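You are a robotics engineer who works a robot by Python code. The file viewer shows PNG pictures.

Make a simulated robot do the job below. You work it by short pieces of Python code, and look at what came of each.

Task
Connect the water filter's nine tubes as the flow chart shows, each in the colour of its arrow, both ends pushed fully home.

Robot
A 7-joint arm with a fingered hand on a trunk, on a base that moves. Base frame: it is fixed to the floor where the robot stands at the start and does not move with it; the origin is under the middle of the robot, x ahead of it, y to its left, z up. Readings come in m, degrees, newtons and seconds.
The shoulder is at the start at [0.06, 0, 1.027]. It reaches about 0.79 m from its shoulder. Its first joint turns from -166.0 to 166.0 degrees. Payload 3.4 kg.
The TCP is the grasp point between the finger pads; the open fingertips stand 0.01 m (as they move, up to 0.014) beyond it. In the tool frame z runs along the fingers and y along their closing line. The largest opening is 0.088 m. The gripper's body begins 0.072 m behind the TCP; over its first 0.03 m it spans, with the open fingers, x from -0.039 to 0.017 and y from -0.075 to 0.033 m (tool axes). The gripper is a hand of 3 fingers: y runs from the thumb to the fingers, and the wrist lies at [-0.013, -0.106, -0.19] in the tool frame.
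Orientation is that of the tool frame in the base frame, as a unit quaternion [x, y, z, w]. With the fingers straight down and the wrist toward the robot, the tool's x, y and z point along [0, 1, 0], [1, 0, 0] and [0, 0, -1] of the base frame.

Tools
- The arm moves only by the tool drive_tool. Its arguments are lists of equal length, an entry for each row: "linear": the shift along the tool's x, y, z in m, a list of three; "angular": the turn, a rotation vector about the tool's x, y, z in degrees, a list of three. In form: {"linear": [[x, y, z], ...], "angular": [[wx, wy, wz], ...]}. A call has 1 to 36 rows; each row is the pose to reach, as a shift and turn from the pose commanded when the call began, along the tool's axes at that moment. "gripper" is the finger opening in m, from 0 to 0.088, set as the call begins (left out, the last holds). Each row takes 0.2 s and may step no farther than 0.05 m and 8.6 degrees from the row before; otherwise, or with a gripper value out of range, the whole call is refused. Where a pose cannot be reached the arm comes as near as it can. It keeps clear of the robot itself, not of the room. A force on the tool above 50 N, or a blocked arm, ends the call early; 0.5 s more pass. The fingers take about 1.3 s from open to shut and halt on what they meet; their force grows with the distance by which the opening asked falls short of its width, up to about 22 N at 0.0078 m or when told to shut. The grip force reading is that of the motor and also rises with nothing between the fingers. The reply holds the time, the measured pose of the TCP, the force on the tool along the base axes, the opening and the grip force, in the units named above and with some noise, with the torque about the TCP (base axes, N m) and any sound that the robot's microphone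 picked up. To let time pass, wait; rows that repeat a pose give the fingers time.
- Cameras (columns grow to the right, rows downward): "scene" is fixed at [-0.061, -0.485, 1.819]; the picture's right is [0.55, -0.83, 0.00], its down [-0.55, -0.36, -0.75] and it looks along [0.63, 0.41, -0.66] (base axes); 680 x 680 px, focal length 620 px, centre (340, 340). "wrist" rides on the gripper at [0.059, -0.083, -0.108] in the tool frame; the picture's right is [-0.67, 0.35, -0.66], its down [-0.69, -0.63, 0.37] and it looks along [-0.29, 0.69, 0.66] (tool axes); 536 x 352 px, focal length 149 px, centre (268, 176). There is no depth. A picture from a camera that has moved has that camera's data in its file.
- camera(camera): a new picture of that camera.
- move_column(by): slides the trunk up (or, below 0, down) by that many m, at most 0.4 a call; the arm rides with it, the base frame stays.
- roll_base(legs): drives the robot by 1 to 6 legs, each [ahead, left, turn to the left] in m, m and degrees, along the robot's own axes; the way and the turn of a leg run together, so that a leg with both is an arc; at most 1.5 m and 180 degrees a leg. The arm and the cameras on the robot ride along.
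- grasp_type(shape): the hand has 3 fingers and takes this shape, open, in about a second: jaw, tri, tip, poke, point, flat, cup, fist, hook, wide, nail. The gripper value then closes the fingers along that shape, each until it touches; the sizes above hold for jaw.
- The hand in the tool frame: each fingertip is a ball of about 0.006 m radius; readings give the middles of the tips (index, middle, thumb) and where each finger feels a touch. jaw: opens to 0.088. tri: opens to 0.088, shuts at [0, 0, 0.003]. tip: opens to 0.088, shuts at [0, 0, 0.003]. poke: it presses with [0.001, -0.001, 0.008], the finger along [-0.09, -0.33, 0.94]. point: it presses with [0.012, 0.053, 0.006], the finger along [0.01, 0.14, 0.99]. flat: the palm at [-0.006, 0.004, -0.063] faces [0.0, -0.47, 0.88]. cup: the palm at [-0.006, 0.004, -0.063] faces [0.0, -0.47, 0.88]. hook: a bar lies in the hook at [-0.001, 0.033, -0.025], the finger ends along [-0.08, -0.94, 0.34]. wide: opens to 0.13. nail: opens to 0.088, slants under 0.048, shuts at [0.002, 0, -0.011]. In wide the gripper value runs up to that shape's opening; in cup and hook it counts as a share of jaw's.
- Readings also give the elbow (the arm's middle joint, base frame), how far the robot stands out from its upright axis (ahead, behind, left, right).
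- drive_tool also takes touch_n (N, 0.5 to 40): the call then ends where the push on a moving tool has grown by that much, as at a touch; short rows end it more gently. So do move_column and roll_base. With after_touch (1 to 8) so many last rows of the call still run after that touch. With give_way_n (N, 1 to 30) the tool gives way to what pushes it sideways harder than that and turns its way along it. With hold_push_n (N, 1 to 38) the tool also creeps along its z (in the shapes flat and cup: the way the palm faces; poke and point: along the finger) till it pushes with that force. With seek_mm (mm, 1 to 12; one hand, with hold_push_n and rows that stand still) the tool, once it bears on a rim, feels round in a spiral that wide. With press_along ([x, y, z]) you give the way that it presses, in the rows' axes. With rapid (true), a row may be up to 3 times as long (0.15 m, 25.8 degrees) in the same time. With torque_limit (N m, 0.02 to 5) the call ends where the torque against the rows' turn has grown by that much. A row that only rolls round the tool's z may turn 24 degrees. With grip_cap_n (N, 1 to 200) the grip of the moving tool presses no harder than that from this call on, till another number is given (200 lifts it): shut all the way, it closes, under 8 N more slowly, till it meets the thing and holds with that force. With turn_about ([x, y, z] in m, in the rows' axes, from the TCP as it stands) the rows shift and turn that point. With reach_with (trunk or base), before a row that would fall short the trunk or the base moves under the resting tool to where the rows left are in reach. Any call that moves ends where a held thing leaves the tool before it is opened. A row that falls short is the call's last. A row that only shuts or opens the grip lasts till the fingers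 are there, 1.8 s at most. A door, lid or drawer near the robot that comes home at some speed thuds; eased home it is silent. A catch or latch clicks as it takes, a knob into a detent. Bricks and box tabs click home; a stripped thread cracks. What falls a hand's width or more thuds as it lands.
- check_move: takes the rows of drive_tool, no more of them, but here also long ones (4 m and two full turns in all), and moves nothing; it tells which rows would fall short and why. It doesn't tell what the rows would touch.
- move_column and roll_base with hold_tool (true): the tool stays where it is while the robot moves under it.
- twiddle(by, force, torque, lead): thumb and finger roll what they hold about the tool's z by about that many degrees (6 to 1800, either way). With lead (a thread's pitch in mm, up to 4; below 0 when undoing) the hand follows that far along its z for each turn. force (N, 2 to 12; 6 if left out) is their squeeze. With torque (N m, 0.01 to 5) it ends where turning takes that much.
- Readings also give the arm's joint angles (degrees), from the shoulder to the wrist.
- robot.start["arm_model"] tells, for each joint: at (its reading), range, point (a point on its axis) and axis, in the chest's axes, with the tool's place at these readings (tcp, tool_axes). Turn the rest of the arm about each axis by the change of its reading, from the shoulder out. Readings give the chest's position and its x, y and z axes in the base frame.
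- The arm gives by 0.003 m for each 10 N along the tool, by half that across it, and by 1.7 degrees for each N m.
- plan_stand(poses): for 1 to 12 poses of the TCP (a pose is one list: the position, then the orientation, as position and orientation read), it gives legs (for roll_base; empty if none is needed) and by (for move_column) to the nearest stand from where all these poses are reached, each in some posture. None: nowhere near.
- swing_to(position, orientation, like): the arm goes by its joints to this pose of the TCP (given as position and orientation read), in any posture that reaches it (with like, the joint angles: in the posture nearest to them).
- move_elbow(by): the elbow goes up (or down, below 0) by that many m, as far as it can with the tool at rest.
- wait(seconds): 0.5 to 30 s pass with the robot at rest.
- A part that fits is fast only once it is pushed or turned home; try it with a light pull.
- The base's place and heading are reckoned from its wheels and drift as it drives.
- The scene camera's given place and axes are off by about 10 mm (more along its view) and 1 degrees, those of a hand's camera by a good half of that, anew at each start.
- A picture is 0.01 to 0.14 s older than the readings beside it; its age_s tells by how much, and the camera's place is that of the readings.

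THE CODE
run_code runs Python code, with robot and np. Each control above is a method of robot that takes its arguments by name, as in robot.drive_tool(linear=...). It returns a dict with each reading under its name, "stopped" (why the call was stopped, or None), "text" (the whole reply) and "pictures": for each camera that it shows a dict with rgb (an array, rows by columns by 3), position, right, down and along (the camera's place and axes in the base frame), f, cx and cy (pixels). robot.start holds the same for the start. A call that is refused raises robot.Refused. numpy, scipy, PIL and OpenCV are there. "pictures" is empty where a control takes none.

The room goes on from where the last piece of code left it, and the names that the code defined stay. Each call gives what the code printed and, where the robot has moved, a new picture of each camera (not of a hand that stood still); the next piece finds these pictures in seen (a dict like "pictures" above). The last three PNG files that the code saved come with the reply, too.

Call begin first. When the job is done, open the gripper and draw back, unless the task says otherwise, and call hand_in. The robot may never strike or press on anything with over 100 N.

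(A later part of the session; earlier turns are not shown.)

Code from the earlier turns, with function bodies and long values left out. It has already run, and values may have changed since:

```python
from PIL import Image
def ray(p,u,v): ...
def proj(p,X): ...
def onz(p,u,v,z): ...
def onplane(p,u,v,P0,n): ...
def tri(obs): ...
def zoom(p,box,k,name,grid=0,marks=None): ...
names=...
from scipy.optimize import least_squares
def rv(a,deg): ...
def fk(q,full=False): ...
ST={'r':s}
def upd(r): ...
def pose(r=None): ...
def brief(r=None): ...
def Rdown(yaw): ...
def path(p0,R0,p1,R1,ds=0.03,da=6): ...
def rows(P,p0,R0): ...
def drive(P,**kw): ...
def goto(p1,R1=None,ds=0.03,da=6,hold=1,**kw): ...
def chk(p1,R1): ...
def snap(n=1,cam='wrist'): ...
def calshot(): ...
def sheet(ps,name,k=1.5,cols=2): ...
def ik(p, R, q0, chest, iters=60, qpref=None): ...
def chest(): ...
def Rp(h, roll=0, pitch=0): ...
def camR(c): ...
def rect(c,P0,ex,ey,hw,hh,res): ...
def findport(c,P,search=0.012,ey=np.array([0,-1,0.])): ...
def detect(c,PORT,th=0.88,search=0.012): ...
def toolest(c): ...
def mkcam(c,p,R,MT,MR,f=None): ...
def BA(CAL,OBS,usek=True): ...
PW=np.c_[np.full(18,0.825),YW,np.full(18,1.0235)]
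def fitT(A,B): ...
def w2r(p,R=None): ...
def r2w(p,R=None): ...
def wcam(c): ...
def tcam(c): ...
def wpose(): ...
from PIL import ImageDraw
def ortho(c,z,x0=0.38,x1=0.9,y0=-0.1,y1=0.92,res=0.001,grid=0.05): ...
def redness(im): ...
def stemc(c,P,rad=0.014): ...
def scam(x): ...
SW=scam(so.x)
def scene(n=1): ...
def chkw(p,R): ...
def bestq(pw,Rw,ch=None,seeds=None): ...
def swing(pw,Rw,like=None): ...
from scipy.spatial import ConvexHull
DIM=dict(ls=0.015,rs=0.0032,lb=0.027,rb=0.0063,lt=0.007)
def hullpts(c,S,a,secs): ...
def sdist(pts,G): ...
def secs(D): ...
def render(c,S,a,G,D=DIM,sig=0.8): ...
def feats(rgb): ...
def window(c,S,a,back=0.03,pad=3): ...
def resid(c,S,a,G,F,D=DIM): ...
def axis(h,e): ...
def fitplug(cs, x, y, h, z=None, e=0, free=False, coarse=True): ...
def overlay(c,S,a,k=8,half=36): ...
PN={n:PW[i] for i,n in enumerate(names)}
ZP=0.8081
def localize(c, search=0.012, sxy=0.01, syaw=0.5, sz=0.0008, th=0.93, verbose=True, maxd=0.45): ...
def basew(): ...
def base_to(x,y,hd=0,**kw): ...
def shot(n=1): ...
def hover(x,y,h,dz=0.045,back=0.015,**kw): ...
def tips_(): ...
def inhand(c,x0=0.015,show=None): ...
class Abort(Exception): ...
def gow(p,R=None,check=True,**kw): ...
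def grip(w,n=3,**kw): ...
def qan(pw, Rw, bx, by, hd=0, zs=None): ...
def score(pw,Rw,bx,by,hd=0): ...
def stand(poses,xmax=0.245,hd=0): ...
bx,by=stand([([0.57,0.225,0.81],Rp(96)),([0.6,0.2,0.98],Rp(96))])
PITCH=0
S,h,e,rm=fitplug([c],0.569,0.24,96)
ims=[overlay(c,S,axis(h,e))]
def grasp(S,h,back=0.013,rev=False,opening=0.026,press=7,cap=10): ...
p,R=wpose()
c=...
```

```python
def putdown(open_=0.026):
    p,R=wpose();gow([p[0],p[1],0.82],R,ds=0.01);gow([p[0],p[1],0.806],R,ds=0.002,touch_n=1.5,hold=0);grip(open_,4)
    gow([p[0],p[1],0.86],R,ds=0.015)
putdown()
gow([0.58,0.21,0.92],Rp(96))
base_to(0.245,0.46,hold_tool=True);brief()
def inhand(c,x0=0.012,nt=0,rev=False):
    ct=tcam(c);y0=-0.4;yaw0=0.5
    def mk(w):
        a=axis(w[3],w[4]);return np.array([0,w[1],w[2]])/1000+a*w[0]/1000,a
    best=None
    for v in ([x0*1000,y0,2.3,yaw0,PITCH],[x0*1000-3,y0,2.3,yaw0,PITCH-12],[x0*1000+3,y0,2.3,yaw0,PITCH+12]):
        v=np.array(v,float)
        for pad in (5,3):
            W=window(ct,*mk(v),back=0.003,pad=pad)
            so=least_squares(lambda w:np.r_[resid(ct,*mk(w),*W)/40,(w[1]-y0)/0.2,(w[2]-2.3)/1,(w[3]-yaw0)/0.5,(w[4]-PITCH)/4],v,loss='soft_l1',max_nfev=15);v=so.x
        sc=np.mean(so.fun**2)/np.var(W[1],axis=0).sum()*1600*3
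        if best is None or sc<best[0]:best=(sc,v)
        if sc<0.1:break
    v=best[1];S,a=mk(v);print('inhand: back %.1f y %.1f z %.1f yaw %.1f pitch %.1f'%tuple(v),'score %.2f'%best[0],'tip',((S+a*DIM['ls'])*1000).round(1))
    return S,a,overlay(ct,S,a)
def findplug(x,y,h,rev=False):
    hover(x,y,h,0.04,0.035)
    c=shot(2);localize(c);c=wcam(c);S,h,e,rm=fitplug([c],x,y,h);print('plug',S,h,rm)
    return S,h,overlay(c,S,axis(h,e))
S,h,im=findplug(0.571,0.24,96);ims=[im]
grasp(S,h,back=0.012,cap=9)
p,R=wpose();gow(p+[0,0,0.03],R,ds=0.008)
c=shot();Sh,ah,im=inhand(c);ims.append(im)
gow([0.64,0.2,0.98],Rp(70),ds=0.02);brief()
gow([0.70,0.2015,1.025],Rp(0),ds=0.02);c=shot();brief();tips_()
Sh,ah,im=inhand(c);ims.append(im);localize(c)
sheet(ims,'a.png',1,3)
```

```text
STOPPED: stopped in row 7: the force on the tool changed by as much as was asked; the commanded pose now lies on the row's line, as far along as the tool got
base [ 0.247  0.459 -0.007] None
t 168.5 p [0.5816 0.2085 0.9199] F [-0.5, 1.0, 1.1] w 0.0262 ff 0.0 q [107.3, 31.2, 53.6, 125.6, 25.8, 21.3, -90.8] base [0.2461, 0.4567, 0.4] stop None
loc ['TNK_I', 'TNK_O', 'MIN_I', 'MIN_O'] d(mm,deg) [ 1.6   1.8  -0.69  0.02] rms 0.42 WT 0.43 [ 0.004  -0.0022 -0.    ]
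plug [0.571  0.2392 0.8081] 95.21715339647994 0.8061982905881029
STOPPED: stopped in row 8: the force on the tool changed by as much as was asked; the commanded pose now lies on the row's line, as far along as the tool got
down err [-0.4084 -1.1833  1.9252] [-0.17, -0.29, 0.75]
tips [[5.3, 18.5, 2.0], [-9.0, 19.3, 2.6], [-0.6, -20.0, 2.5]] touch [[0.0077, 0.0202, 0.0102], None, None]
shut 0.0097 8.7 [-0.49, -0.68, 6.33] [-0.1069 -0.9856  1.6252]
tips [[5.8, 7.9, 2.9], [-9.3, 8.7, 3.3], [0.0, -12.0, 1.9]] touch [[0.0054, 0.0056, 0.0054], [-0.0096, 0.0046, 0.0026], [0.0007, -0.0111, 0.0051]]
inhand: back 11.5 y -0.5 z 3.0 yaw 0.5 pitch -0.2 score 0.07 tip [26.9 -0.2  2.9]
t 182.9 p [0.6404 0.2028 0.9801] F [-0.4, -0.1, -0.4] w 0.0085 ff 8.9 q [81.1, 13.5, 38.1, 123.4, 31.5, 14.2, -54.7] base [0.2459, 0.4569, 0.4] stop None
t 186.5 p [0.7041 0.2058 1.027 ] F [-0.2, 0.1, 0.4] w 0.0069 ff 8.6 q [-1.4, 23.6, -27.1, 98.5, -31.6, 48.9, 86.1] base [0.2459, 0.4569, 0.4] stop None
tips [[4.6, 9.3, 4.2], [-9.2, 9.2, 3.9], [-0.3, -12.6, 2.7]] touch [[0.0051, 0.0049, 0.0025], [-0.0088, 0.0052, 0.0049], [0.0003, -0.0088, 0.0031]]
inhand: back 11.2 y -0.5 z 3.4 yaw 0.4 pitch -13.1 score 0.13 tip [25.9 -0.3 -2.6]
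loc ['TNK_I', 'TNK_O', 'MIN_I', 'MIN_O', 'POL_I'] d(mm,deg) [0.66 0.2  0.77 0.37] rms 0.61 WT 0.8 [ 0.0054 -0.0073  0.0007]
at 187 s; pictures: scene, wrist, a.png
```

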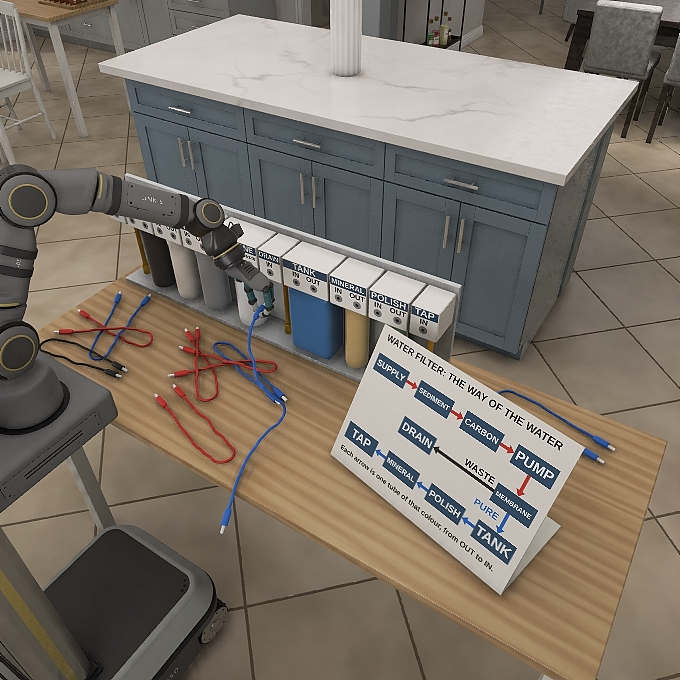

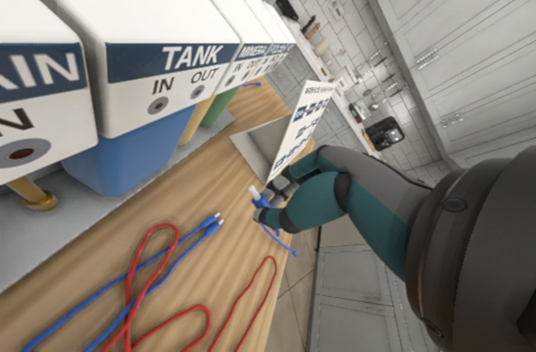

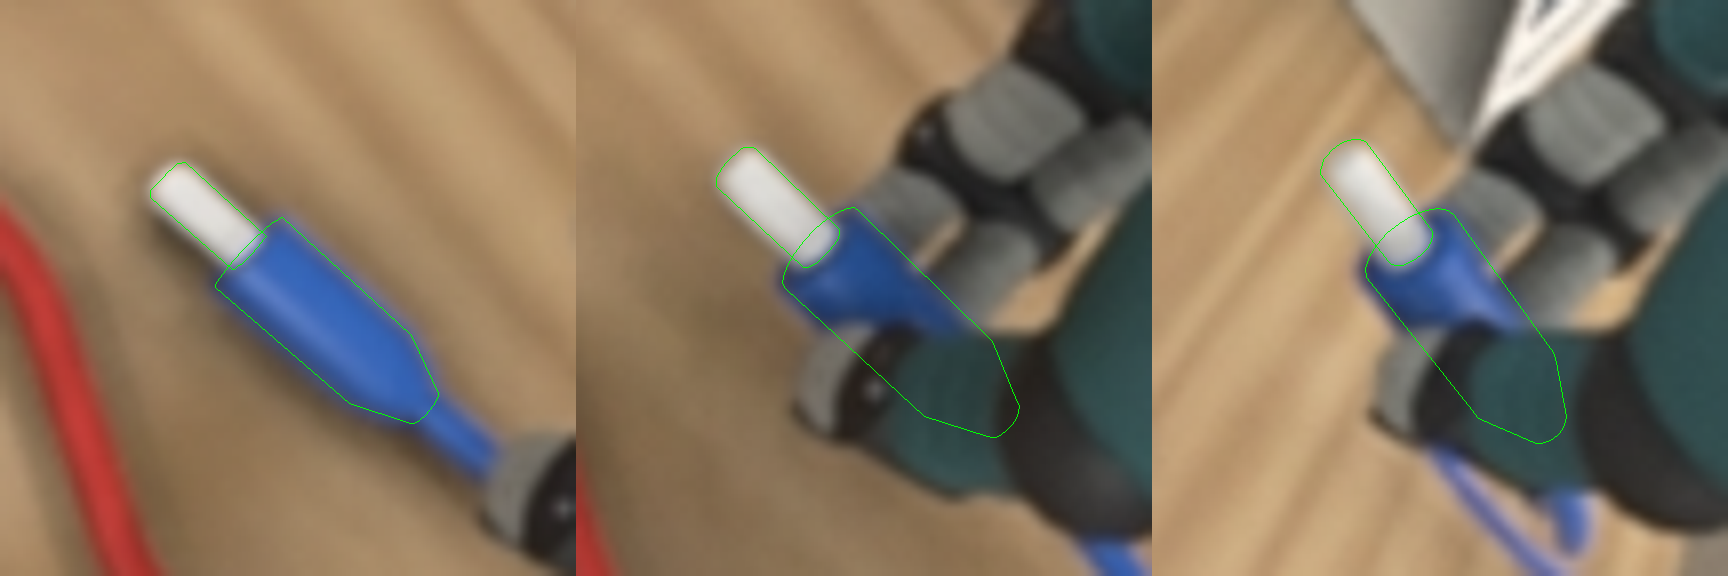

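```python
gow([0.67,0.18,0.92],Rp(30),ds=0.025);
gow([0.625,0.2,0.84],Rp(80),ds=0.025);brief()
c=shot();Sh,ah,im=inhand(c);ims=[im]
putdown()
upd(robot.grasp_type(shape='tri'));grip(0.026)
S,h,im=findplug(0.627,0.211,80);ims.append(im)
sheet(ims,'a.png',1,2)
```

```text
t 194.6 p [0.6244 0.1997 0.8393] F [-0.7, 1.0, 0.6] w 0.0102 ff 9.1 q [25.3, 39.8, -26.0, 121.1, -70.4, -36.8, 45.9] base [0.2459, 0.4569, 0.4] stop None
inhand: back 12.6 y -0.4 z 2.9 yaw 0.5 pitch -19.6 score 0.15 tip [26.4 -0.2 -6.5]
STOPPED: stopped in row 6: the force on the tool changed by as much as was asked; the commanded pose now lies on the row's line, as far along as the tool got
loc ['TNK_O', 'MIN_I', 'MIN_O', 'POL_I', 'POL_O'] d(mm,deg) [ 0.48 -0.5  -0.53 -0.13] rms 0.39 WT 0.67 [ 0.0057 -0.006   0.0002]
plug [0.6255 0.2089 0.8081] 51.70707023376298 0.7502358066236305
at 205 s; pictures: scene, wrist, a.png
```

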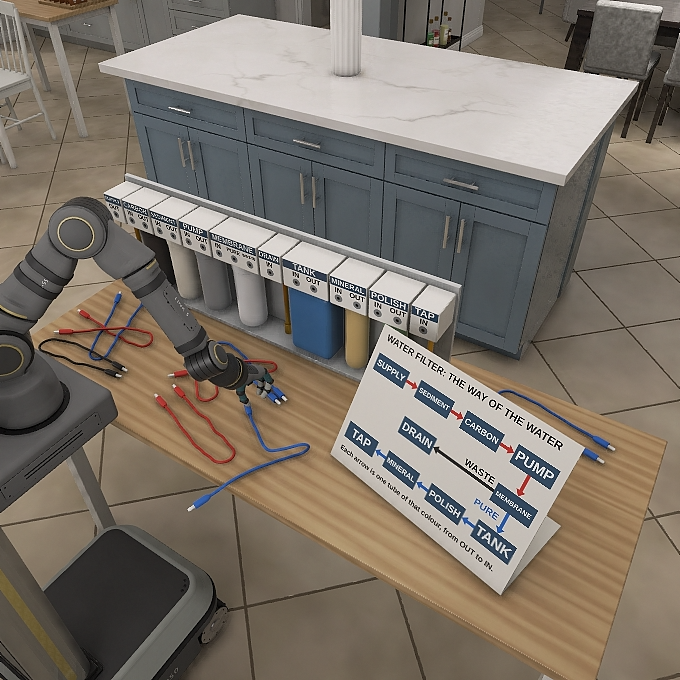

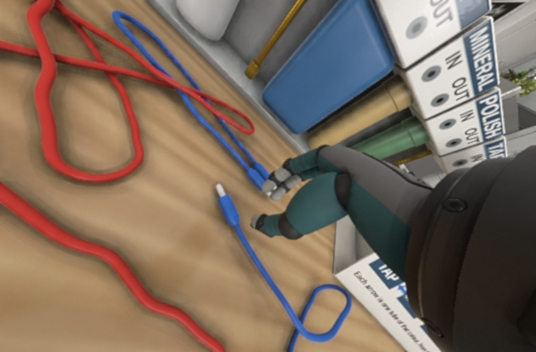

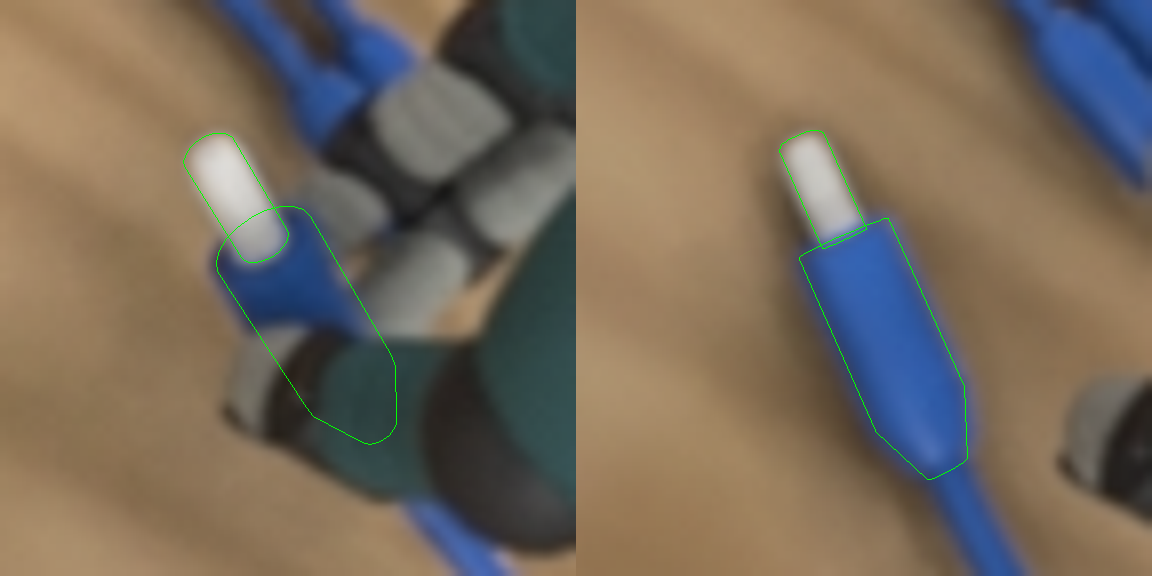

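```python
def grasp(S,h,back=0.013,rev=False,opening=0.026,press=4,cap=18):
    R=Rp(h+180,0,-PITCH) if rev else Rp(h,0,PITCH)
    P=np.array(S)-axis(h,0)*back
    gow([P[0],P[1],0.835],R,gripper=opening)
    gow([P[0],P[1],0.819],R)
    gow([P[0],P[1],0.803],R,ds=0.002,touch_n=press,hold=0)
    print('down err',((wpose()[0]-P)*1000).round(1))
    r=upd(robot.drive_tool(linear=[[0,0,0]]*3,angular=[[0,0,0]]*3,gripper=0.0,grip_cap_n=cap,hold_push_n=press))
    print('shut',r['width'],r['finger_force'],((wpose()[0]-P)*1000).round(1));tips_()
def via(W,ds=0.025,da=7,hold=2,check=True,**kw):
    p0,R0=pose();P=[];p,R=p0,R0
    for w in W:
        p1,R1=w2r(w[0],w[1]);P+=path(p,R,p1,R1,w[2] if len(w)>2 else ds,da);p,R=p1,R1
    if check:
        st=max(1,int(np.ceil(len(P)/30)));Q=P[st-1::st]+[P[-1]];l,a=rows(Q,p0,R0);t=robot.check_move(linear=l,angular=a)['text']
        if not t.startswith('every'):raise Abort(t)
    r=drive(P+[P[-1]]*hold,**kw)
    if r['stopped']:raise Abort(r['stopped'])
    return r
swing([0.62,0.19,0.93],Rp(52));brief()
S,h,im=findplug(0.6255,0.209,52);ims=[im]
grasp(S,h,back=0.013)
p,R=wpose()
via([(p+[0,0,0.02],R,0.01),([0.67,0.2,0.93],Rp(30)),([0.70,0.2015,1.025],Rp(0))])
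c=snap();brief();tips_()
Sh,ah,im=inhand(c);ims.append(im);localize(c)
sheet(ims,'a.png',1,2)
```

```text
t 206.2 p [0.6234 0.1908 0.9322] F [-0.1, 0.1, -0.4] w 0.027 ff 0.1 q [46.7, 16.0, 3.2, 128.5, -67.8, -3.4, 62.4] base [0.2459, 0.4569, 0.4] stop None
loc ['POL_I', 'POL_O'] d(mm,deg) [-2.96  3.57 -0.23  0.06] rms 0.31 WT 0.72 [ 0.0028 -0.0032 -0.    ]
plug [0.6283 0.2044 0.8081] 51.71124570255184 0.8355913512336666
STOPPED: stopped in row 7: the force on the tool changed by as much as was asked; the commanded pose now lies on the row's line, as far along as the tool got
down err [-0.3  0.5  1.7]
shut 0.0069 17.6 [-0.6  0.8  1.8]
tips [[6.7, 7.1, 2.8], [-7.8, 8.9, 3.1], [-0.2, -11.7, 2.1]] touch [[0.0062, 0.0056, 0.0049], [-0.0071, 0.0046, 0.0033], [-0.0002, -0.0087, 0.0035]]
t 217.3 p [0.7004 0.206  1.0243] F [0.1, 0.2, 0.2] w 0.0072 ff 18.0 q [-25.7, 34.6, -60.5, 99.5, -4.2, 44.3, 67.0] base [0.2459, 0.4569, 0.4] stop None
tips [[6.7, 7.1, 2.8], [-7.8, 8.9, 3.1], [-1.0, -11.6, 2.4]] touch [[0.007, 0.0049, 0.0025], [-0.0086, 0.0052, 0.0027], [-0.0008, -0.0089, 0.0018]]
inhand: back 11.4 y -0.4 z 2.3 yaw 0.2 pitch 5.0 score 0.10 tip [26.7 -0.3  4.6]
loc ['TNK_I', 'TNK_O', 'MIN_I', 'MIN_O', 'POL_I'] d(mm,deg) [ 2.92 -2.94  0.44  0.03] rms 0.38 WT 0.75 [ 0.0057 -0.0065  0.0004]
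at 218 s; pictures: scene, wrist, a.png
```

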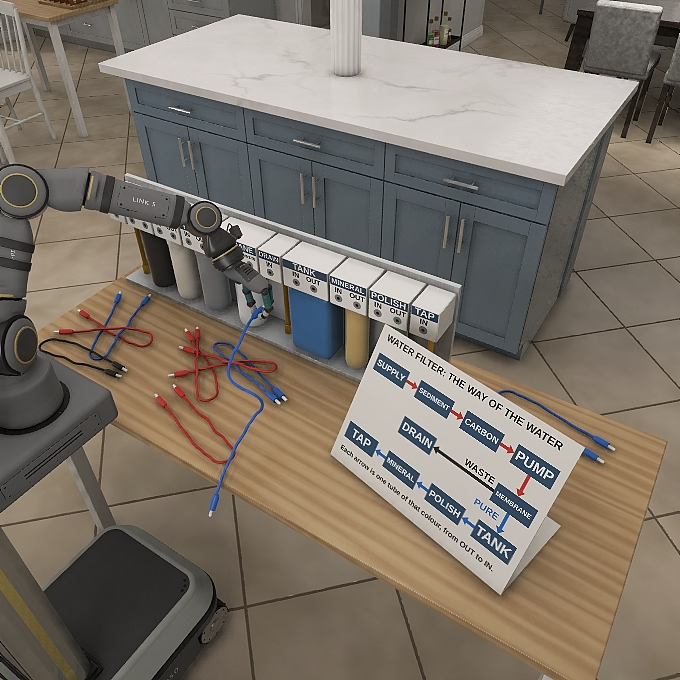

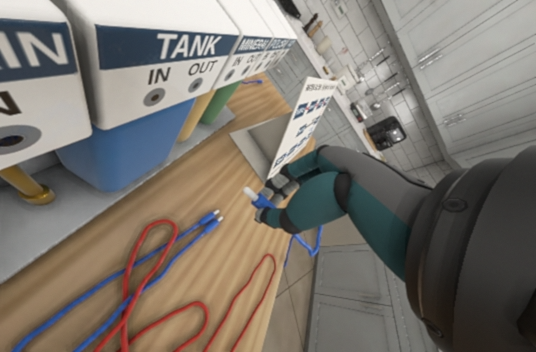

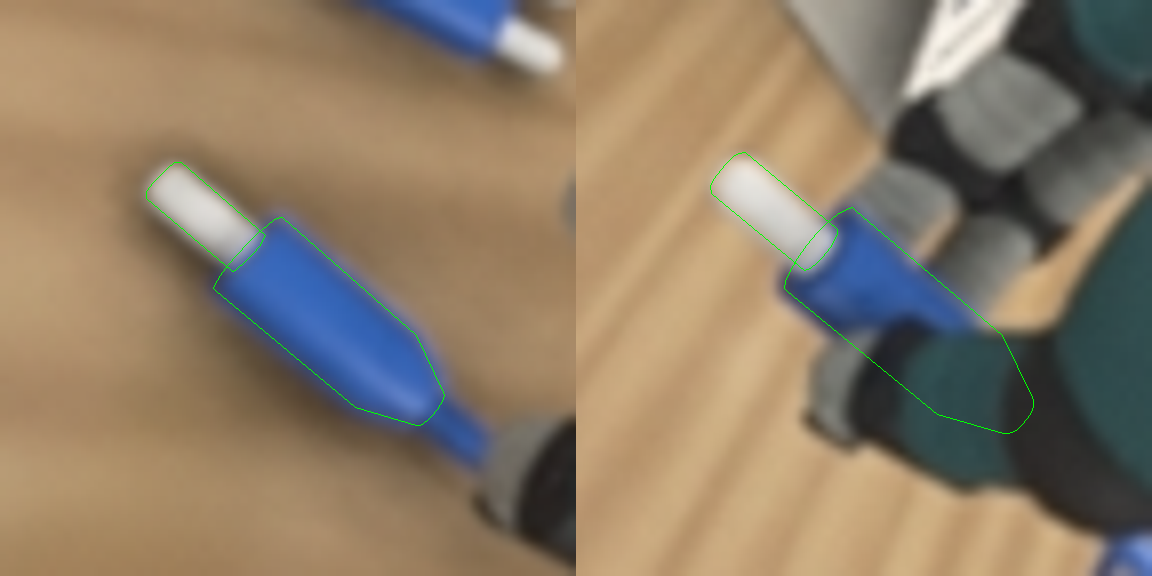

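```python
def touches(n=2):
    L=[ST['r'].get('touch')]
    for i in range(n):L.append(upd(robot.drive_tool(linear=[[0,0,0]],angular=[[0,0,0]])).get('touch'))
    L=[t for t in L if t and all(x is not None for x in t)]
    return np.mean(L,0)*1000 if L else None
def inhand(c,x0=0.012,T=None):
    ct=tcam(c)
    if T is None:
        t=ST['r'].get('touch');T=np.array(t)*1000 if t and all(x is not None for x in t) else np.array([[7,5.5,2.5],[-8,5.5,2.5],[0,-8,2.5]])
    y0=((T[0,1]+T[1,1])/2+T[2,1])/2;z0=T[:,2].mean()-0.3
    dx=T[0,0]-T[1,0];yaw0=0.5*np.degrees((T[0,1]-T[1,1])/dx);p0=np.degrees((T[0,2]-T[1,2])/dx)
    def mk(w):
        a=axis(w[3],w[4]);return np.array([0,w[1],w[2]])/1000+a*w[0]/1000,a
    best=None
    for v in ([x0*1000,y0,z0,yaw0,0],[x0*1000-3,y0,z0,yaw0,-12],[x0*1000+3,y0,z0,yaw0,12]):
        v=np.array(v,float)
        for pad in (5,3):
            W=window(ct,*mk(v),back=0.003,pad=pad)
            so=least_squares(lambda w:np.r_[resid(ct,*mk(w),*W)/40,(w[1]-y0)/0.4,(w[2]-z0)/0.7,(w[3]-yaw0)/1.3,(w[4]-p0)/4],v,loss='soft_l1',max_nfev=15);v=so.x
        sc=np.mean(so.fun**2)/np.var(W[1],axis=0).sum()*1600*3
        if best is None or sc<best[0]:best=(sc,v)
        if sc<0.14:break
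    v=best[1];S,a=mk(v);print('inhand: back %.1f y %.1f z %.1f yaw %.1f pitch %.1f'%tuple(v),'score %.2f'%best[0],'tip',((S+a*DIM['ls'])*1000).round(1),'touch',np.round([y0,z0,yaw0,p0],1))
    return S,a,overlay(ct,S,a)
def align(a,roll=0,maxfwd=2):
    R=Rp(0,roll);aw=R@a
    yaw=np.degrees(np.arctan2(aw[1],aw[0]));el=np.degrees(np.arcsin(aw[2]))
    return rv([0,1,0],np.clip(el,-15,maxfwd))@rv([0,0,1],-yaw)@R
def tipw(): 
    p,R=wpose();return p+R@HT
T=touches(2);print(T)
Sh,ah,im=inhand(c,T=T);HT=Sh+ah*DIM['ls']
port=PN['TNK_I'];RI=align(ah)
via([(port-[0.03,0,0]-RI@HT,RI),(port-[0.007,0,0]-RI@HT,RI,0.012)]);print('tip-port',(tipw()-port)*1000,ST['r']['wrist_force'])
c1=snap();s1=scene()
r=gow(port+[0.009,0,0]-RI@HT,RI,ds=0.002,touch_n=2.5,hold=0,check=False);print('tip-port',(tipw()-port)*1000);print(r['text'])
c2=snap();s2=scene()
u=proj(SW,port).astype(int);bx=(u[0]-40,u[1]-50,u[0]+30,u[1]+20)
sheet([np.array(zoom(c1,(200,130,300,230),7,None)),np.array(zoom(c2,(200,130,300,230),7,None)),np.array(zoom(s1,bx,10,None)),np.array(zoom(s2,bx,10,None))],'a.png',1,2)
```

```text
[[ 6.2667  4.9333  2.7333]
 [-8.5333  5.2     2.8   ]
 [-0.7667 -9.2     2.5667]]
inhand: back 12.4 y -1.9 z 0.5 yaw -1.6 pitch 2.3 score 0.10 tip [27.7 -2.7  1.6] touch [-2.1  2.4 -0.5 -0.3]
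tip-port [-2.9417 -1.7822 -0.6661] [-0.5, 0.2, -0.6]
STOPPED: stopped in row 6: the force on the tool changed by as much as was asked; the commanded pose now lies on the row's line, as far along as the tool got
tip-port [0.5828 0.0719 0.3339]
time: 222.5
position: [0.8008, 0.2035, 1.0236]
orientation: [1.0, -0.006, 0.02, 0.0]
wrist_force: [-2.2, -0.1, -0.6]
ft_torque: [0.0, -0.02, 0.01]
width: 0.0067
finger_force: 18.4
shape: tri
fingertips: [[0.0075, 0.0064, 0.0033], [-0.0091, 0.0086, 0.0031], [-0.0018, -0.0126, 0.0028]]
touch: [[0.0071, 0.0036, 0.003], [-0.0094, 0.0056, 0.0034], [-0.0018, -0.0104, 0.0033]]
joint angles: [-10.9, 51.3, -50.6, 68.5, 4.2, 56.6, 69.0]
elbow: [0.52, 0.474, 1.259]
joints allow a turn about the tool's z of: [30.0, -140.0]
trunk travel left (down, up): [-0.585, 0.005]
robot x, y, heading: [0.2459, 0.4569, 0.4]
stands out: [0.63, 0.273, 0.273, 0.301]
chest position: [0.2437, 0.4592, 1.1125]
chest axes: [[1.0, 0.0049, 0.0002], [-0.0049, 1.0, -0.0003], [-0.0002, 0.0003, 1.0]]
stopped in row 6: the force on the tool changed by as much as was asked; the commanded pose now lies on the row's line, as far along as the tool got
at 223 s; pictures: scene, wrist, a.png
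```

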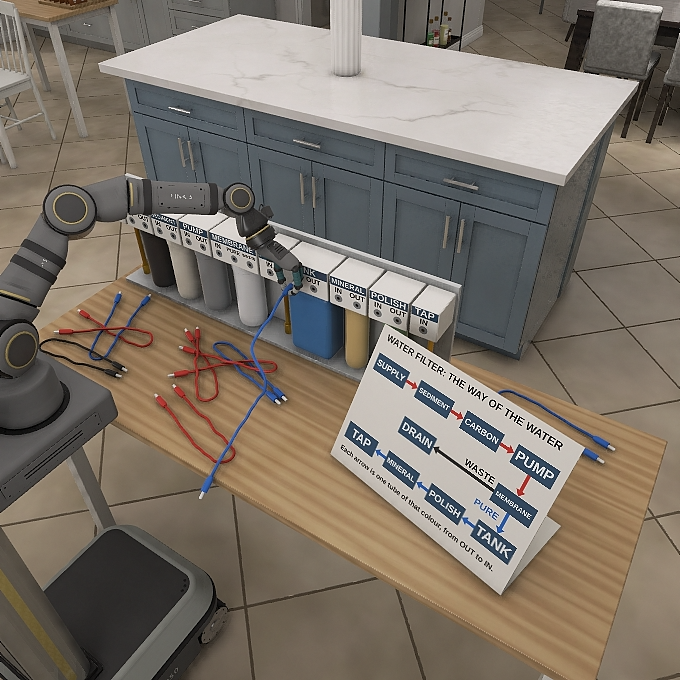

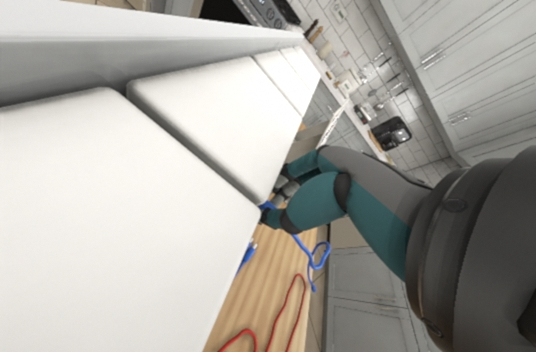

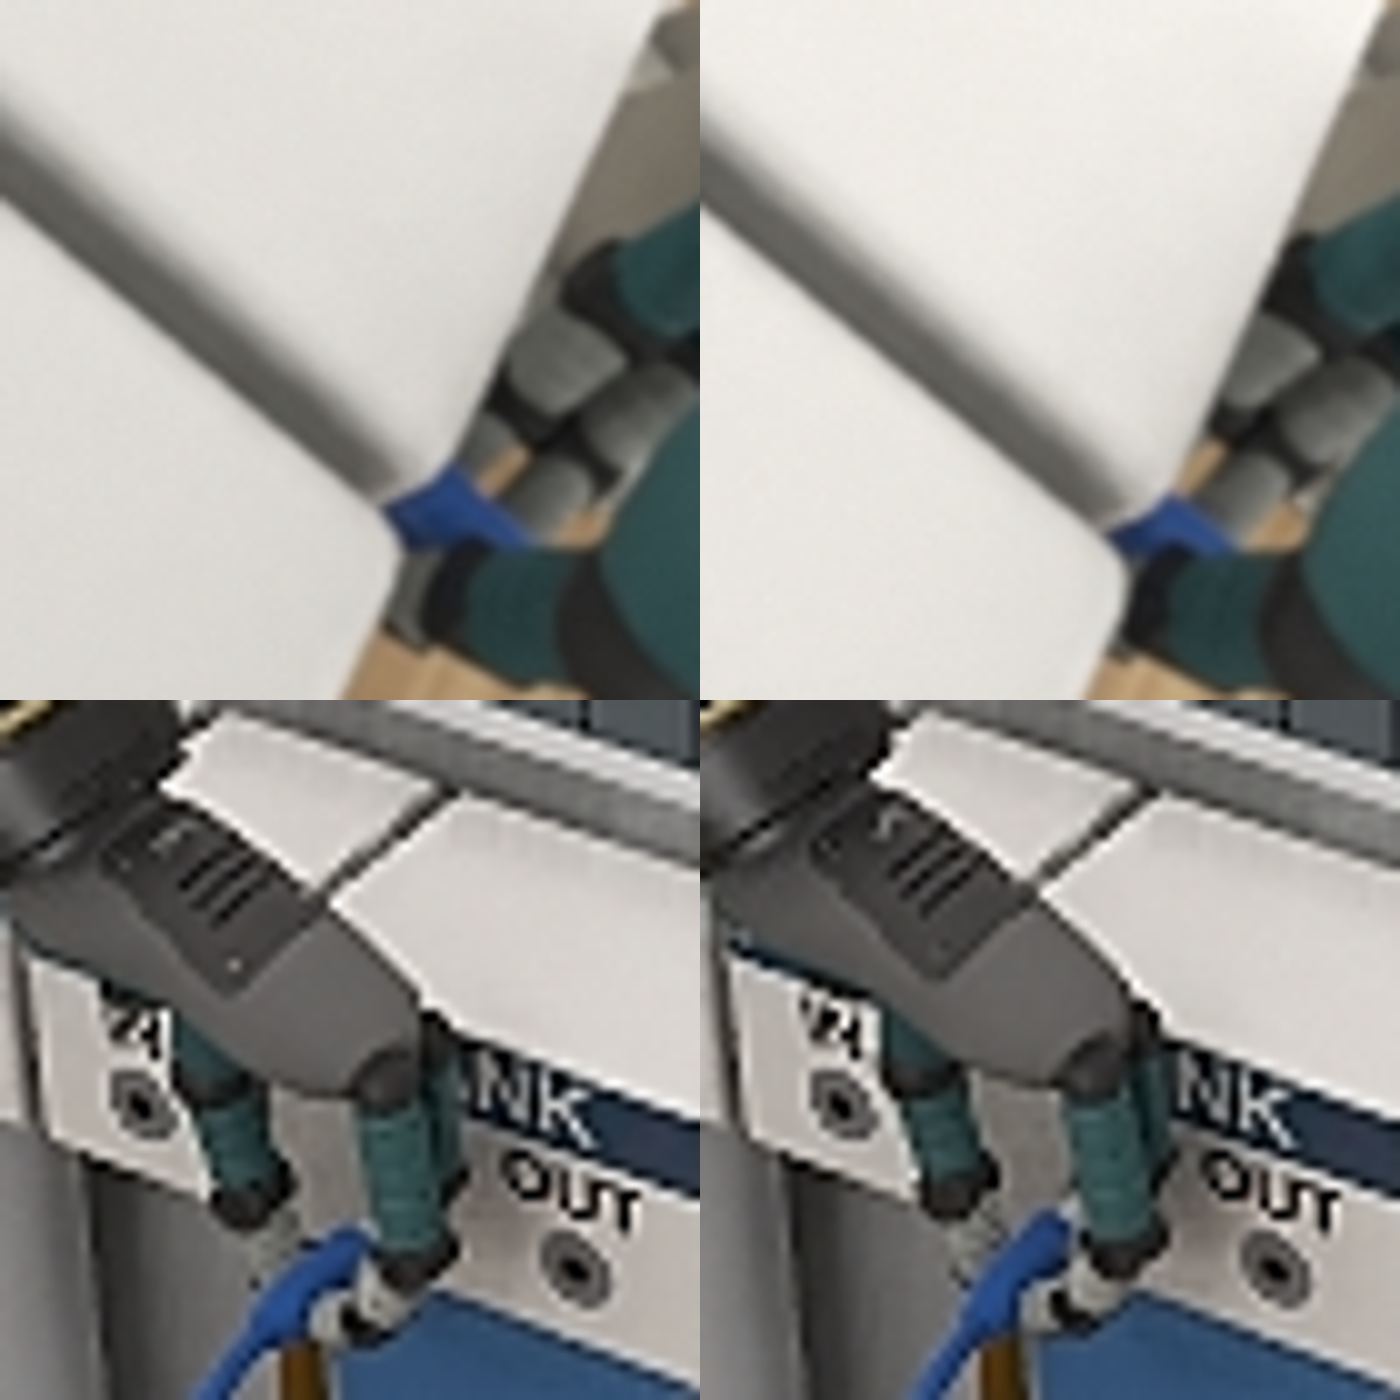

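```python
def ov2(c,S,a,k=16,half=22,P=None):
    u=proj(c,S-a*0.01);box=(int(u[0])-half,int(u[1])-half,int(u[0])+half,int(u[1])+half)
    im=zoom(c,box,k,None);d=ImageDraw.Draw(im)
    for sc in secs(DIM):
        pts=hullpts(c,S,a,sc);pts=pts[ConvexHull(pts).vertices]
        q=[tuple((p-box[:2])*k) for p in pts];d.line(q+q[:1],fill=(0,255,0))
    for Q in PW:
        pts=hullpts(c,Q,np.array([1.,0,0]),[(0,0.0095)]);q=[tuple((p-box[:2])*k) for p in pts];d.line(q+q[:1],fill=(255,255,0))
    return np.array(im)
print([(names[i],((findport(s2,PW[i],0.005) or [0,0,PW[i]])[2]-PW[i]).round(4)*1000) for i in (10,12,13)])
sheet([ov2(s2,port-[DIM['ls'],0,0],np.array([1.,0,0])),ov2(tcam(c2),Sh,ah),ov2(s1,port-[DIM['ls']+0.005,0,0],np.array([1.,0,0])),ov2(tcam(c1),Sh,ah)],'a.png',1,2)
```

```text
[('DRAIN', array([0., 0., 0.])), ('TNK_O', array([0., 0., 0.])), ('MIN_I', array([0., 0., 0.]))]
at 223 s; pictures: a.png
```

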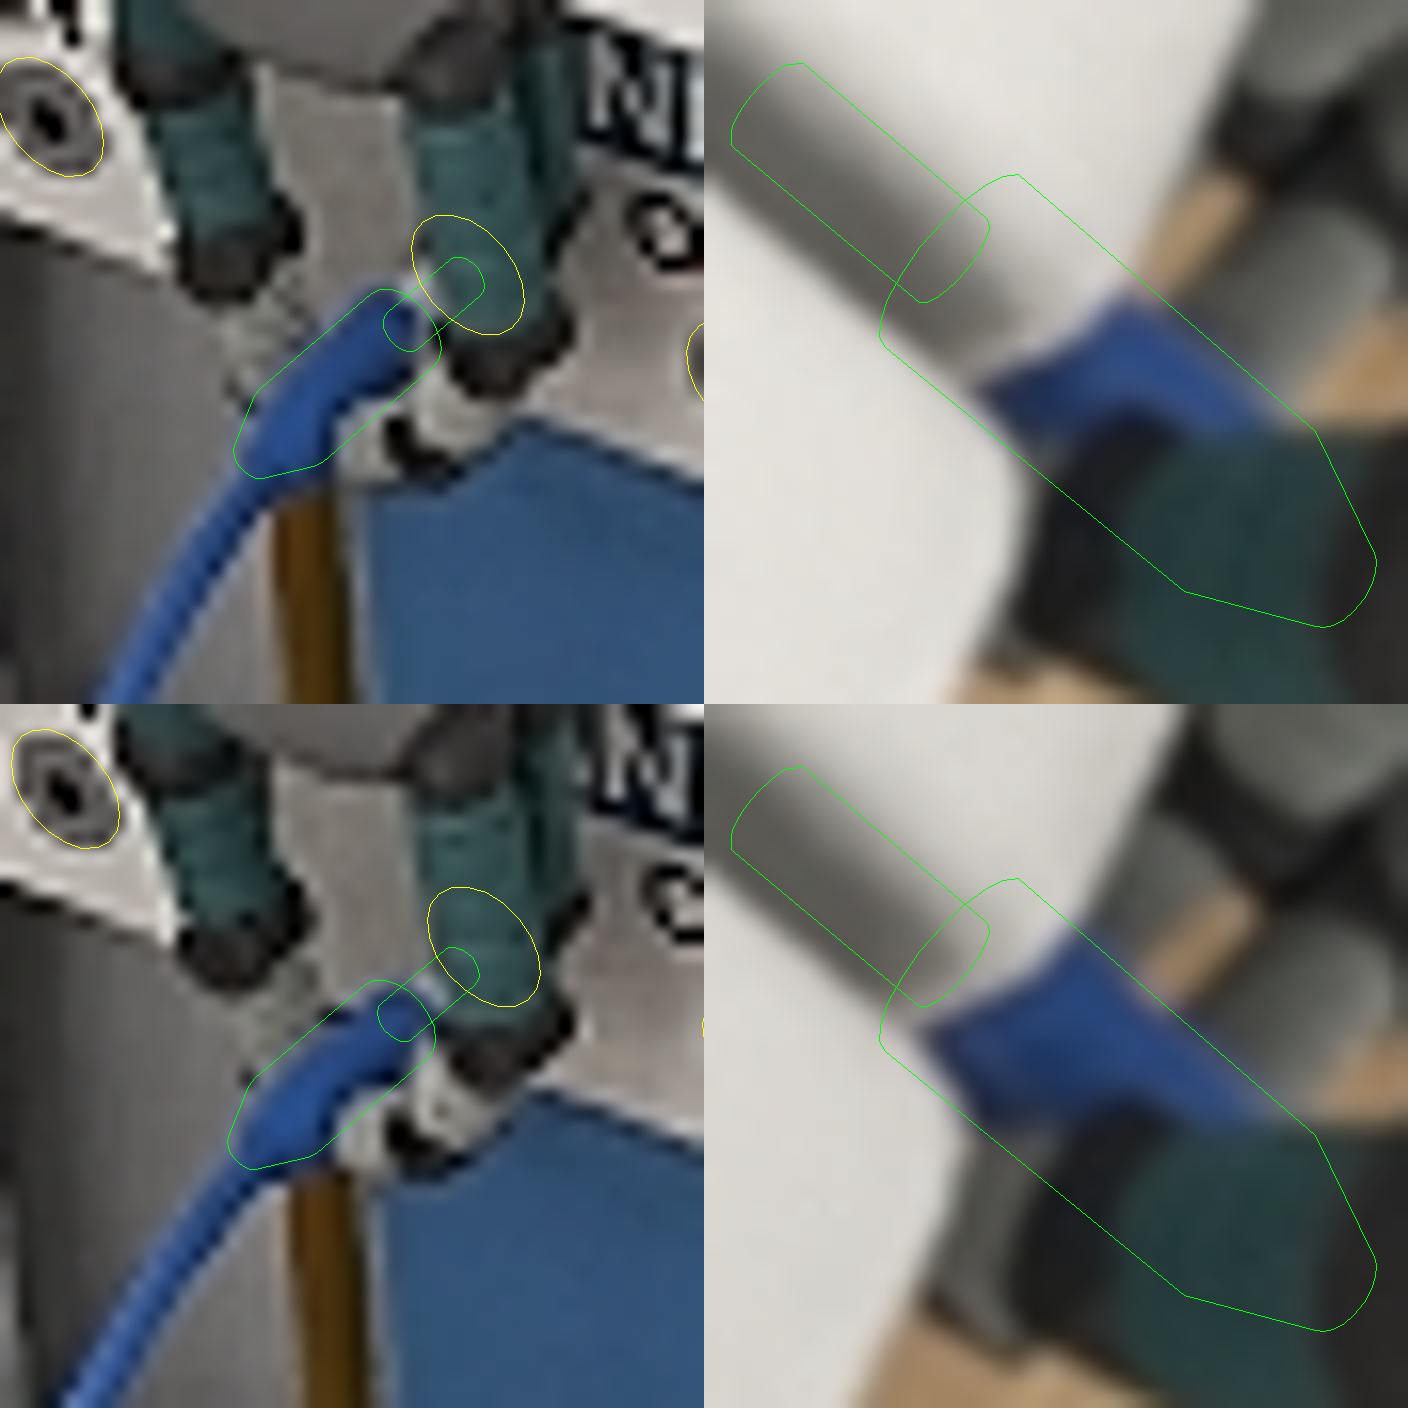

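```python
def rel(steps,**kw):
    # steps: world shifts from the commanded pose
    R=wpose()[1];l=[list(map(float,R.T@np.array(d))) for d in steps]
    return upd(robot.drive_tool(linear=l,angular=[[0,0,0]]*len(l),**kw))
def peck(dy,dz,depth=0.008,f=3,backoff=0.003):
    rel([[-backoff,0,0],[-backoff,dy,dz],[-backoff,dy,dz]])
    n=int(round((depth+backoff)/0.002))
    r=rel([[0.002*(i+1),0,0] for i in range(n)],touch_n=f)
    d=(tipw()-port)*1000;print('peck',d.round(1),r['wrist_force'],bool(r['stopped']),np.round(np.array([t or [0,0,0] for t in r.get('touch') or [None]*3])*1000,1).tolist(),r.get('heard'));return d
d=peck(-0.0015,0)
```

```text
peck [ 3.6 -1.2 -0.8] [-1.6, -0.6, 0.1] True [[6.6, 3.6, 2.7], [-8.1, 3.7, 2.2], [-0.2, -9.4, 2.4]] None
at 225 s; pictures: scene, wrist
```

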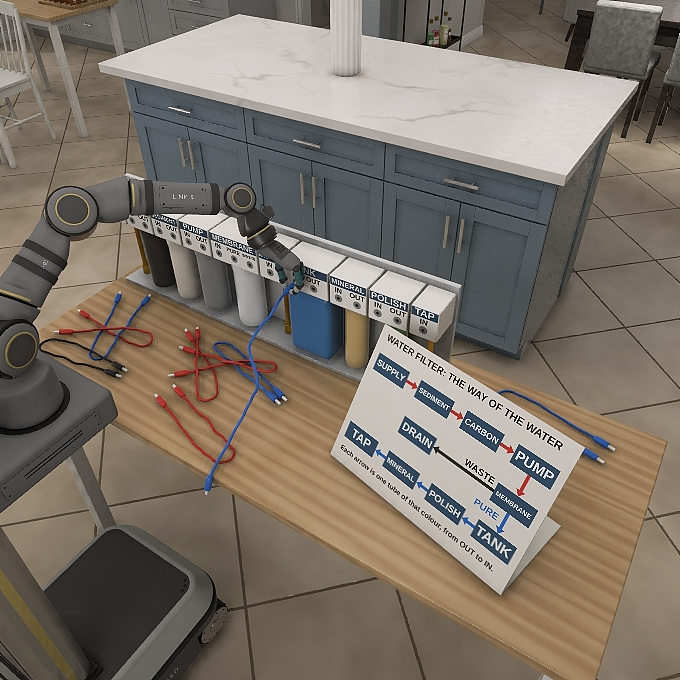

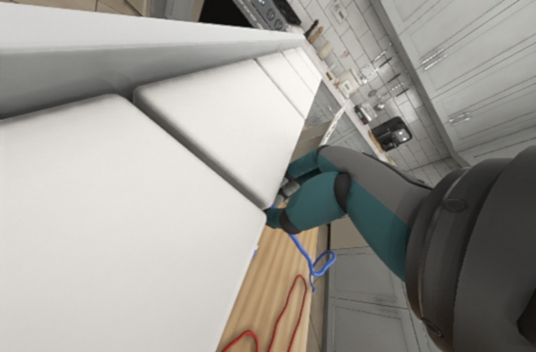

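```python
def stat(tag=''):
    r=ST['r'];d=(tipw()-port)*1000
    print(tag,'t',r['time'],'d',d.round(1),'F',r['wrist_force'],'M',r['ft_torque'],'w',r['width'],r['finger_force'],'stop' if r['stopped'] else '',np.round(np.array([t or [0,0,0] for t in r.get('touch') or [None]*3])*1000,1).tolist(),r.get('heard') or '');return d
def szoom(P,k=12,s_=None):
    u=proj(SW,P).astype(int);return np.array(zoom(s_ or scene(),(u[0]-32,u[1]-28,u[0]+20,u[1]+24),k,None))
ims=[szoom(port)]
for i in range(3):
    r=rel([[0.001*(j+1),0,0] for j in range(2)]+[[0.002,0,0]],touch_n=9);stat()
    if r['stopped'] or r['wrist_force'][0]<-12:break
ims.append(szoom(port));sheet(ims,'a.png',1,2)
```

```text
t 226.2 d [ 4.7 -2.9 -0.2] F [-4.2, 0.6, -1.7] M [0.03, 0.03, 0.01] w 0.0069 18.3  [[6.9, 3.7, 2.1], [-9.3, 5.2, 1.9], [-1.3, -10.7, 2.8]] 
 t 227.5 d [ 6.3 -1.3  0.5] F [-3.1, -1.9, -2.2] M [-0.01, 0.02, -0.01] w 0.0069 18.3  [[8.3, 4.2, 3.0], [-8.6, 3.7, 2.1], [-0.3, -9.4, 2.9]] 
 t 228.9 d [ 9.3 -0.4 -0.1] F [-4.2, 0.7, 0.3] M [0.0, 0.0, -0.01] w 0.0072 18.5  [[5.5, 4.1, 2.5], [-7.7, 4.7, 2.4], [-1.1, -10.1, 3.7]]
at 229 s; pictures: scene, wrist, a.png
```

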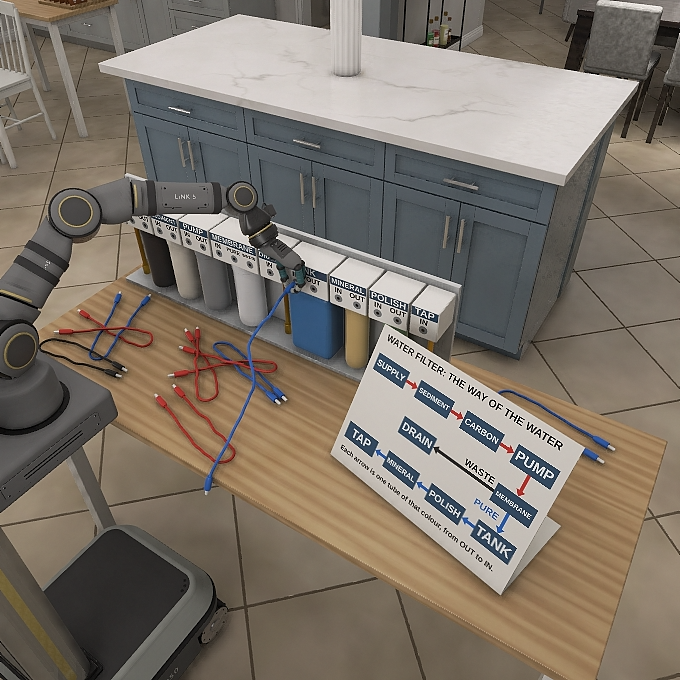

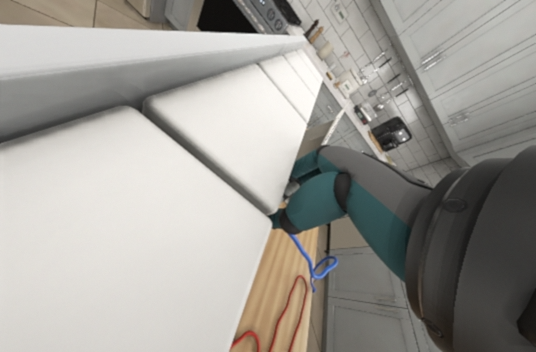

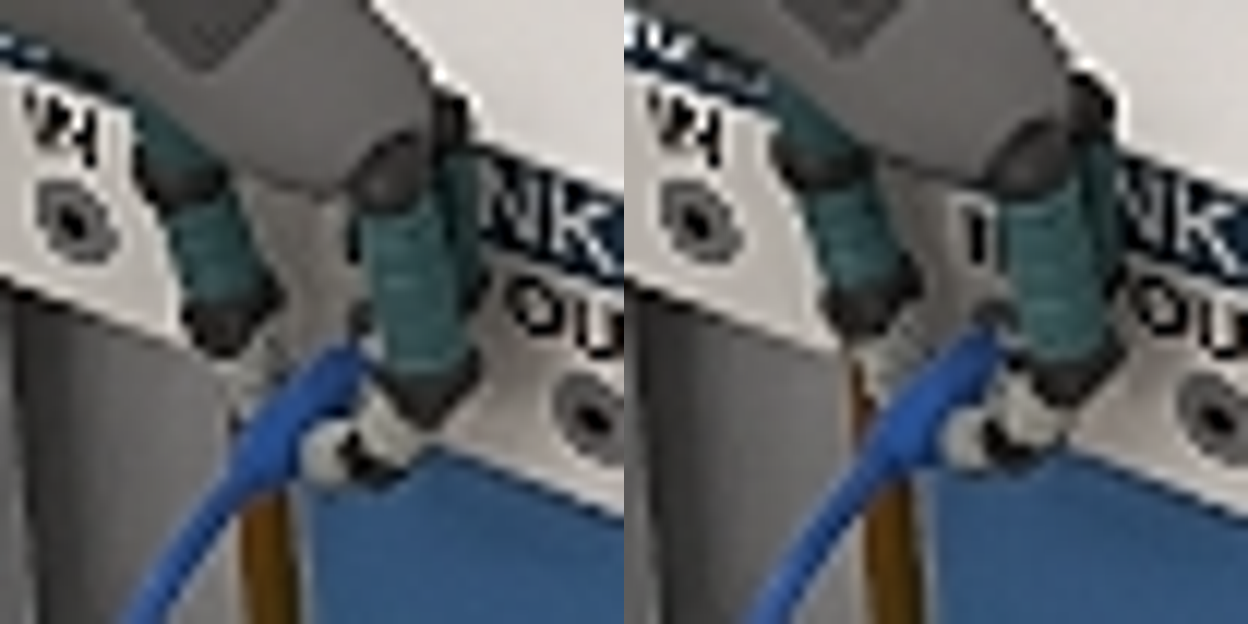

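```python
for i in range(4):
    r=rel([[0.001*(j+1),0,0] for j in range(2)]+[[0.002,0,0]],touch_n=9);stat()
    if r['stopped'] or r['wrist_force'][0]<-11:break
sheet([szoom(port)],'a.png',1,1)
```

```text
t 230.5 d [ 9.8 -0.8 -0.3] F [-7.1, 0.5, -0.3] M [0.02, -0.02, 0.01] w 0.0068 17.4  [[6.1, 4.0, 3.4], [-7.9, 3.9, 2.0], [-1.6, -10.4, 3.3]] 
 t 231.3 d [11.2 -3.  -1.1] F [-9.0, -0.2, 0.5] M [0.01, -0.01, -0.01] w 0.0068 17.9  [[5.5, 4.2, 2.6], [-8.6, 3.6, 2.1], [-1.9, -10.2, 3.2]] 
 t 232.2 d [10.3 -1.5 -0.7] F [-10.3, 0.2, -0.3] M [0.03, 0.02, 0.05] w 0.0068 17.7  [[6.7, 4.2, 3.1], [-8.3, 4.0, 1.8], [-1.1, -10.4, 2.3]] 
 t 233.1 d [13.1 -2.  -0.4] F [-15.0, 0.7, 1.0] M [0.02, 0.05, 0.03] w 0.0069 18.2  [[6.2, 3.9, 2.1], [-8.2, 4.0, 1.7], [-1.8, -10.3, 3.4]]
at 233 s; pictures: scene, wrist, a.png
```

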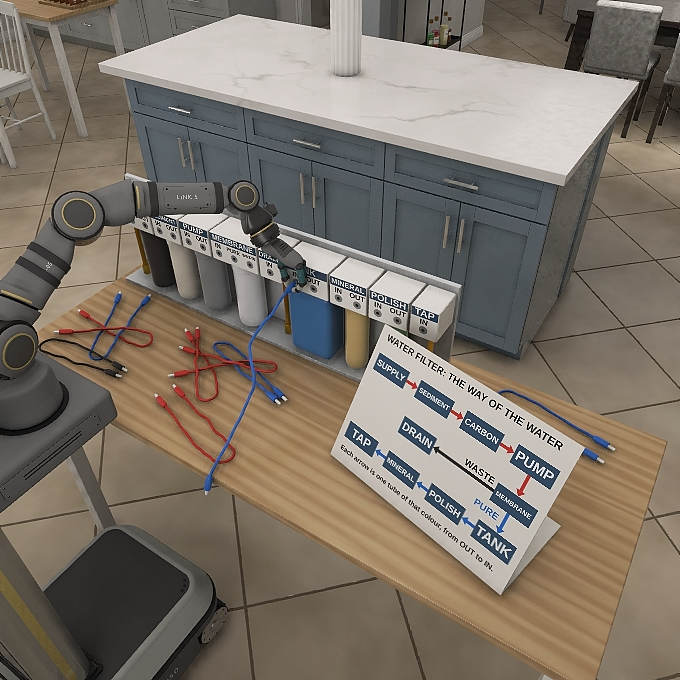

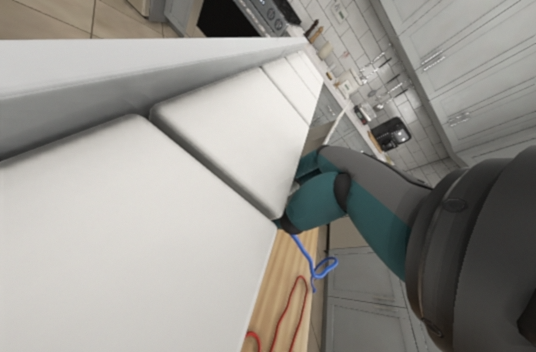

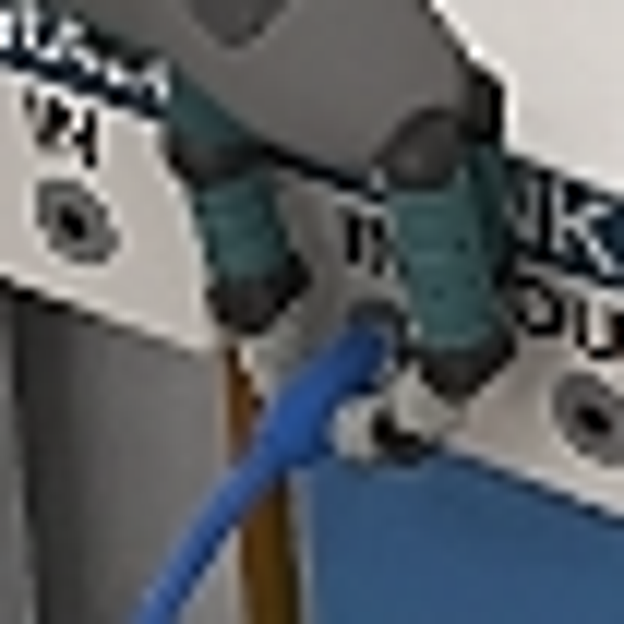

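```python
for i in range(4):
    r=rel([[0.001*(j+1),0,0] for j in range(2)]+[[0.002,0,0]],touch_n=9);stat()
    if r['stopped'] or r['wrist_force'][0]<-22:break
print(r['text'])
sheet([szoom(port)],'a.png',1,1)
```

```text
t 234.9 d [13.7 -2.7 -0.3] F [-15.0, 1.0, 1.3] M [0.02, 0.01, -0.06] w 0.0071 18.2  [[6.5, 4.2, 2.4], [-7.3, 5.5, 1.9], [-2.9, -9.2, 1.2]] 
 t 235.8 d [14.9 -2.4  0.4] F [-18.3, 2.4, 1.3] M [-0.02, -0.05, -0.1] w 0.0072 18.0  [[6.0, 3.5, 2.6], [-7.5, 4.6, 3.2], [-4.1, -9.3, 1.8]] 
 t 236.6 d [15.2 -2.2  0.5] F [-21.5, 1.7, 0.5] M [0.03, -0.18, -0.13] w 0.0072 17.9  [[5.6, 4.4, 3.5], [-8.2, 5.0, 3.7], [-5.1, -9.0, 1.6]] 
 t 237.4 d [16.3 -2.4  0.5] F [-25.8, 3.2, 0.0] M [-0.05, -0.3, -0.24] w 0.0072 18.0  [[6.2, 3.9, 3.4], [-7.7, 4.9, 3.2], [-5.3, -9.4, 1.9]] 
time: 237.4
position: [0.8165, 0.2017, 1.0239]
orientation: [1.0, -0.015, 0.018, 0.0]
wrist_force: [-25.8, 3.2, 0.0]
ft_torque: [-0.05, -0.3, -0.24]
width: 0.0072
finger_force: 18.0
shape: tri
fingertips: [[0.0057, 0.0064, 0.0029], [-0.0079, 0.0075, 0.0033], [-0.0053, -0.0122, 0.0021]]
touch: [[0.0062, 0.0039, 0.0034], [-0.0077, 0.0049, 0.0032], [-0.0053, -0.0094, 0.0019]]
joint angles: [-6.8, 56.2, -49.1, 58.4, 5.3, 61.8, 70.2]
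elbow: [0.5345, 0.4618, 1.2376]
joints allow a turn about the tool's z of: [20.0, -130.0]
trunk travel left (down, up): [-0.585, 0.005]
robot x, y, heading: [0.2458, 0.4569, 0.4]
stands out: [0.648, 0.273, 0.273, 0.303]
chest position: [0.2391, 0.4595, 1.1118]
chest axes: [[1.0, 0.0049, 0.0037], [-0.0049, 1.0, -0.0008], [-0.0037, 0.0008, 1.0]]
at 238 s; pictures: scene, wrist, a.png
```

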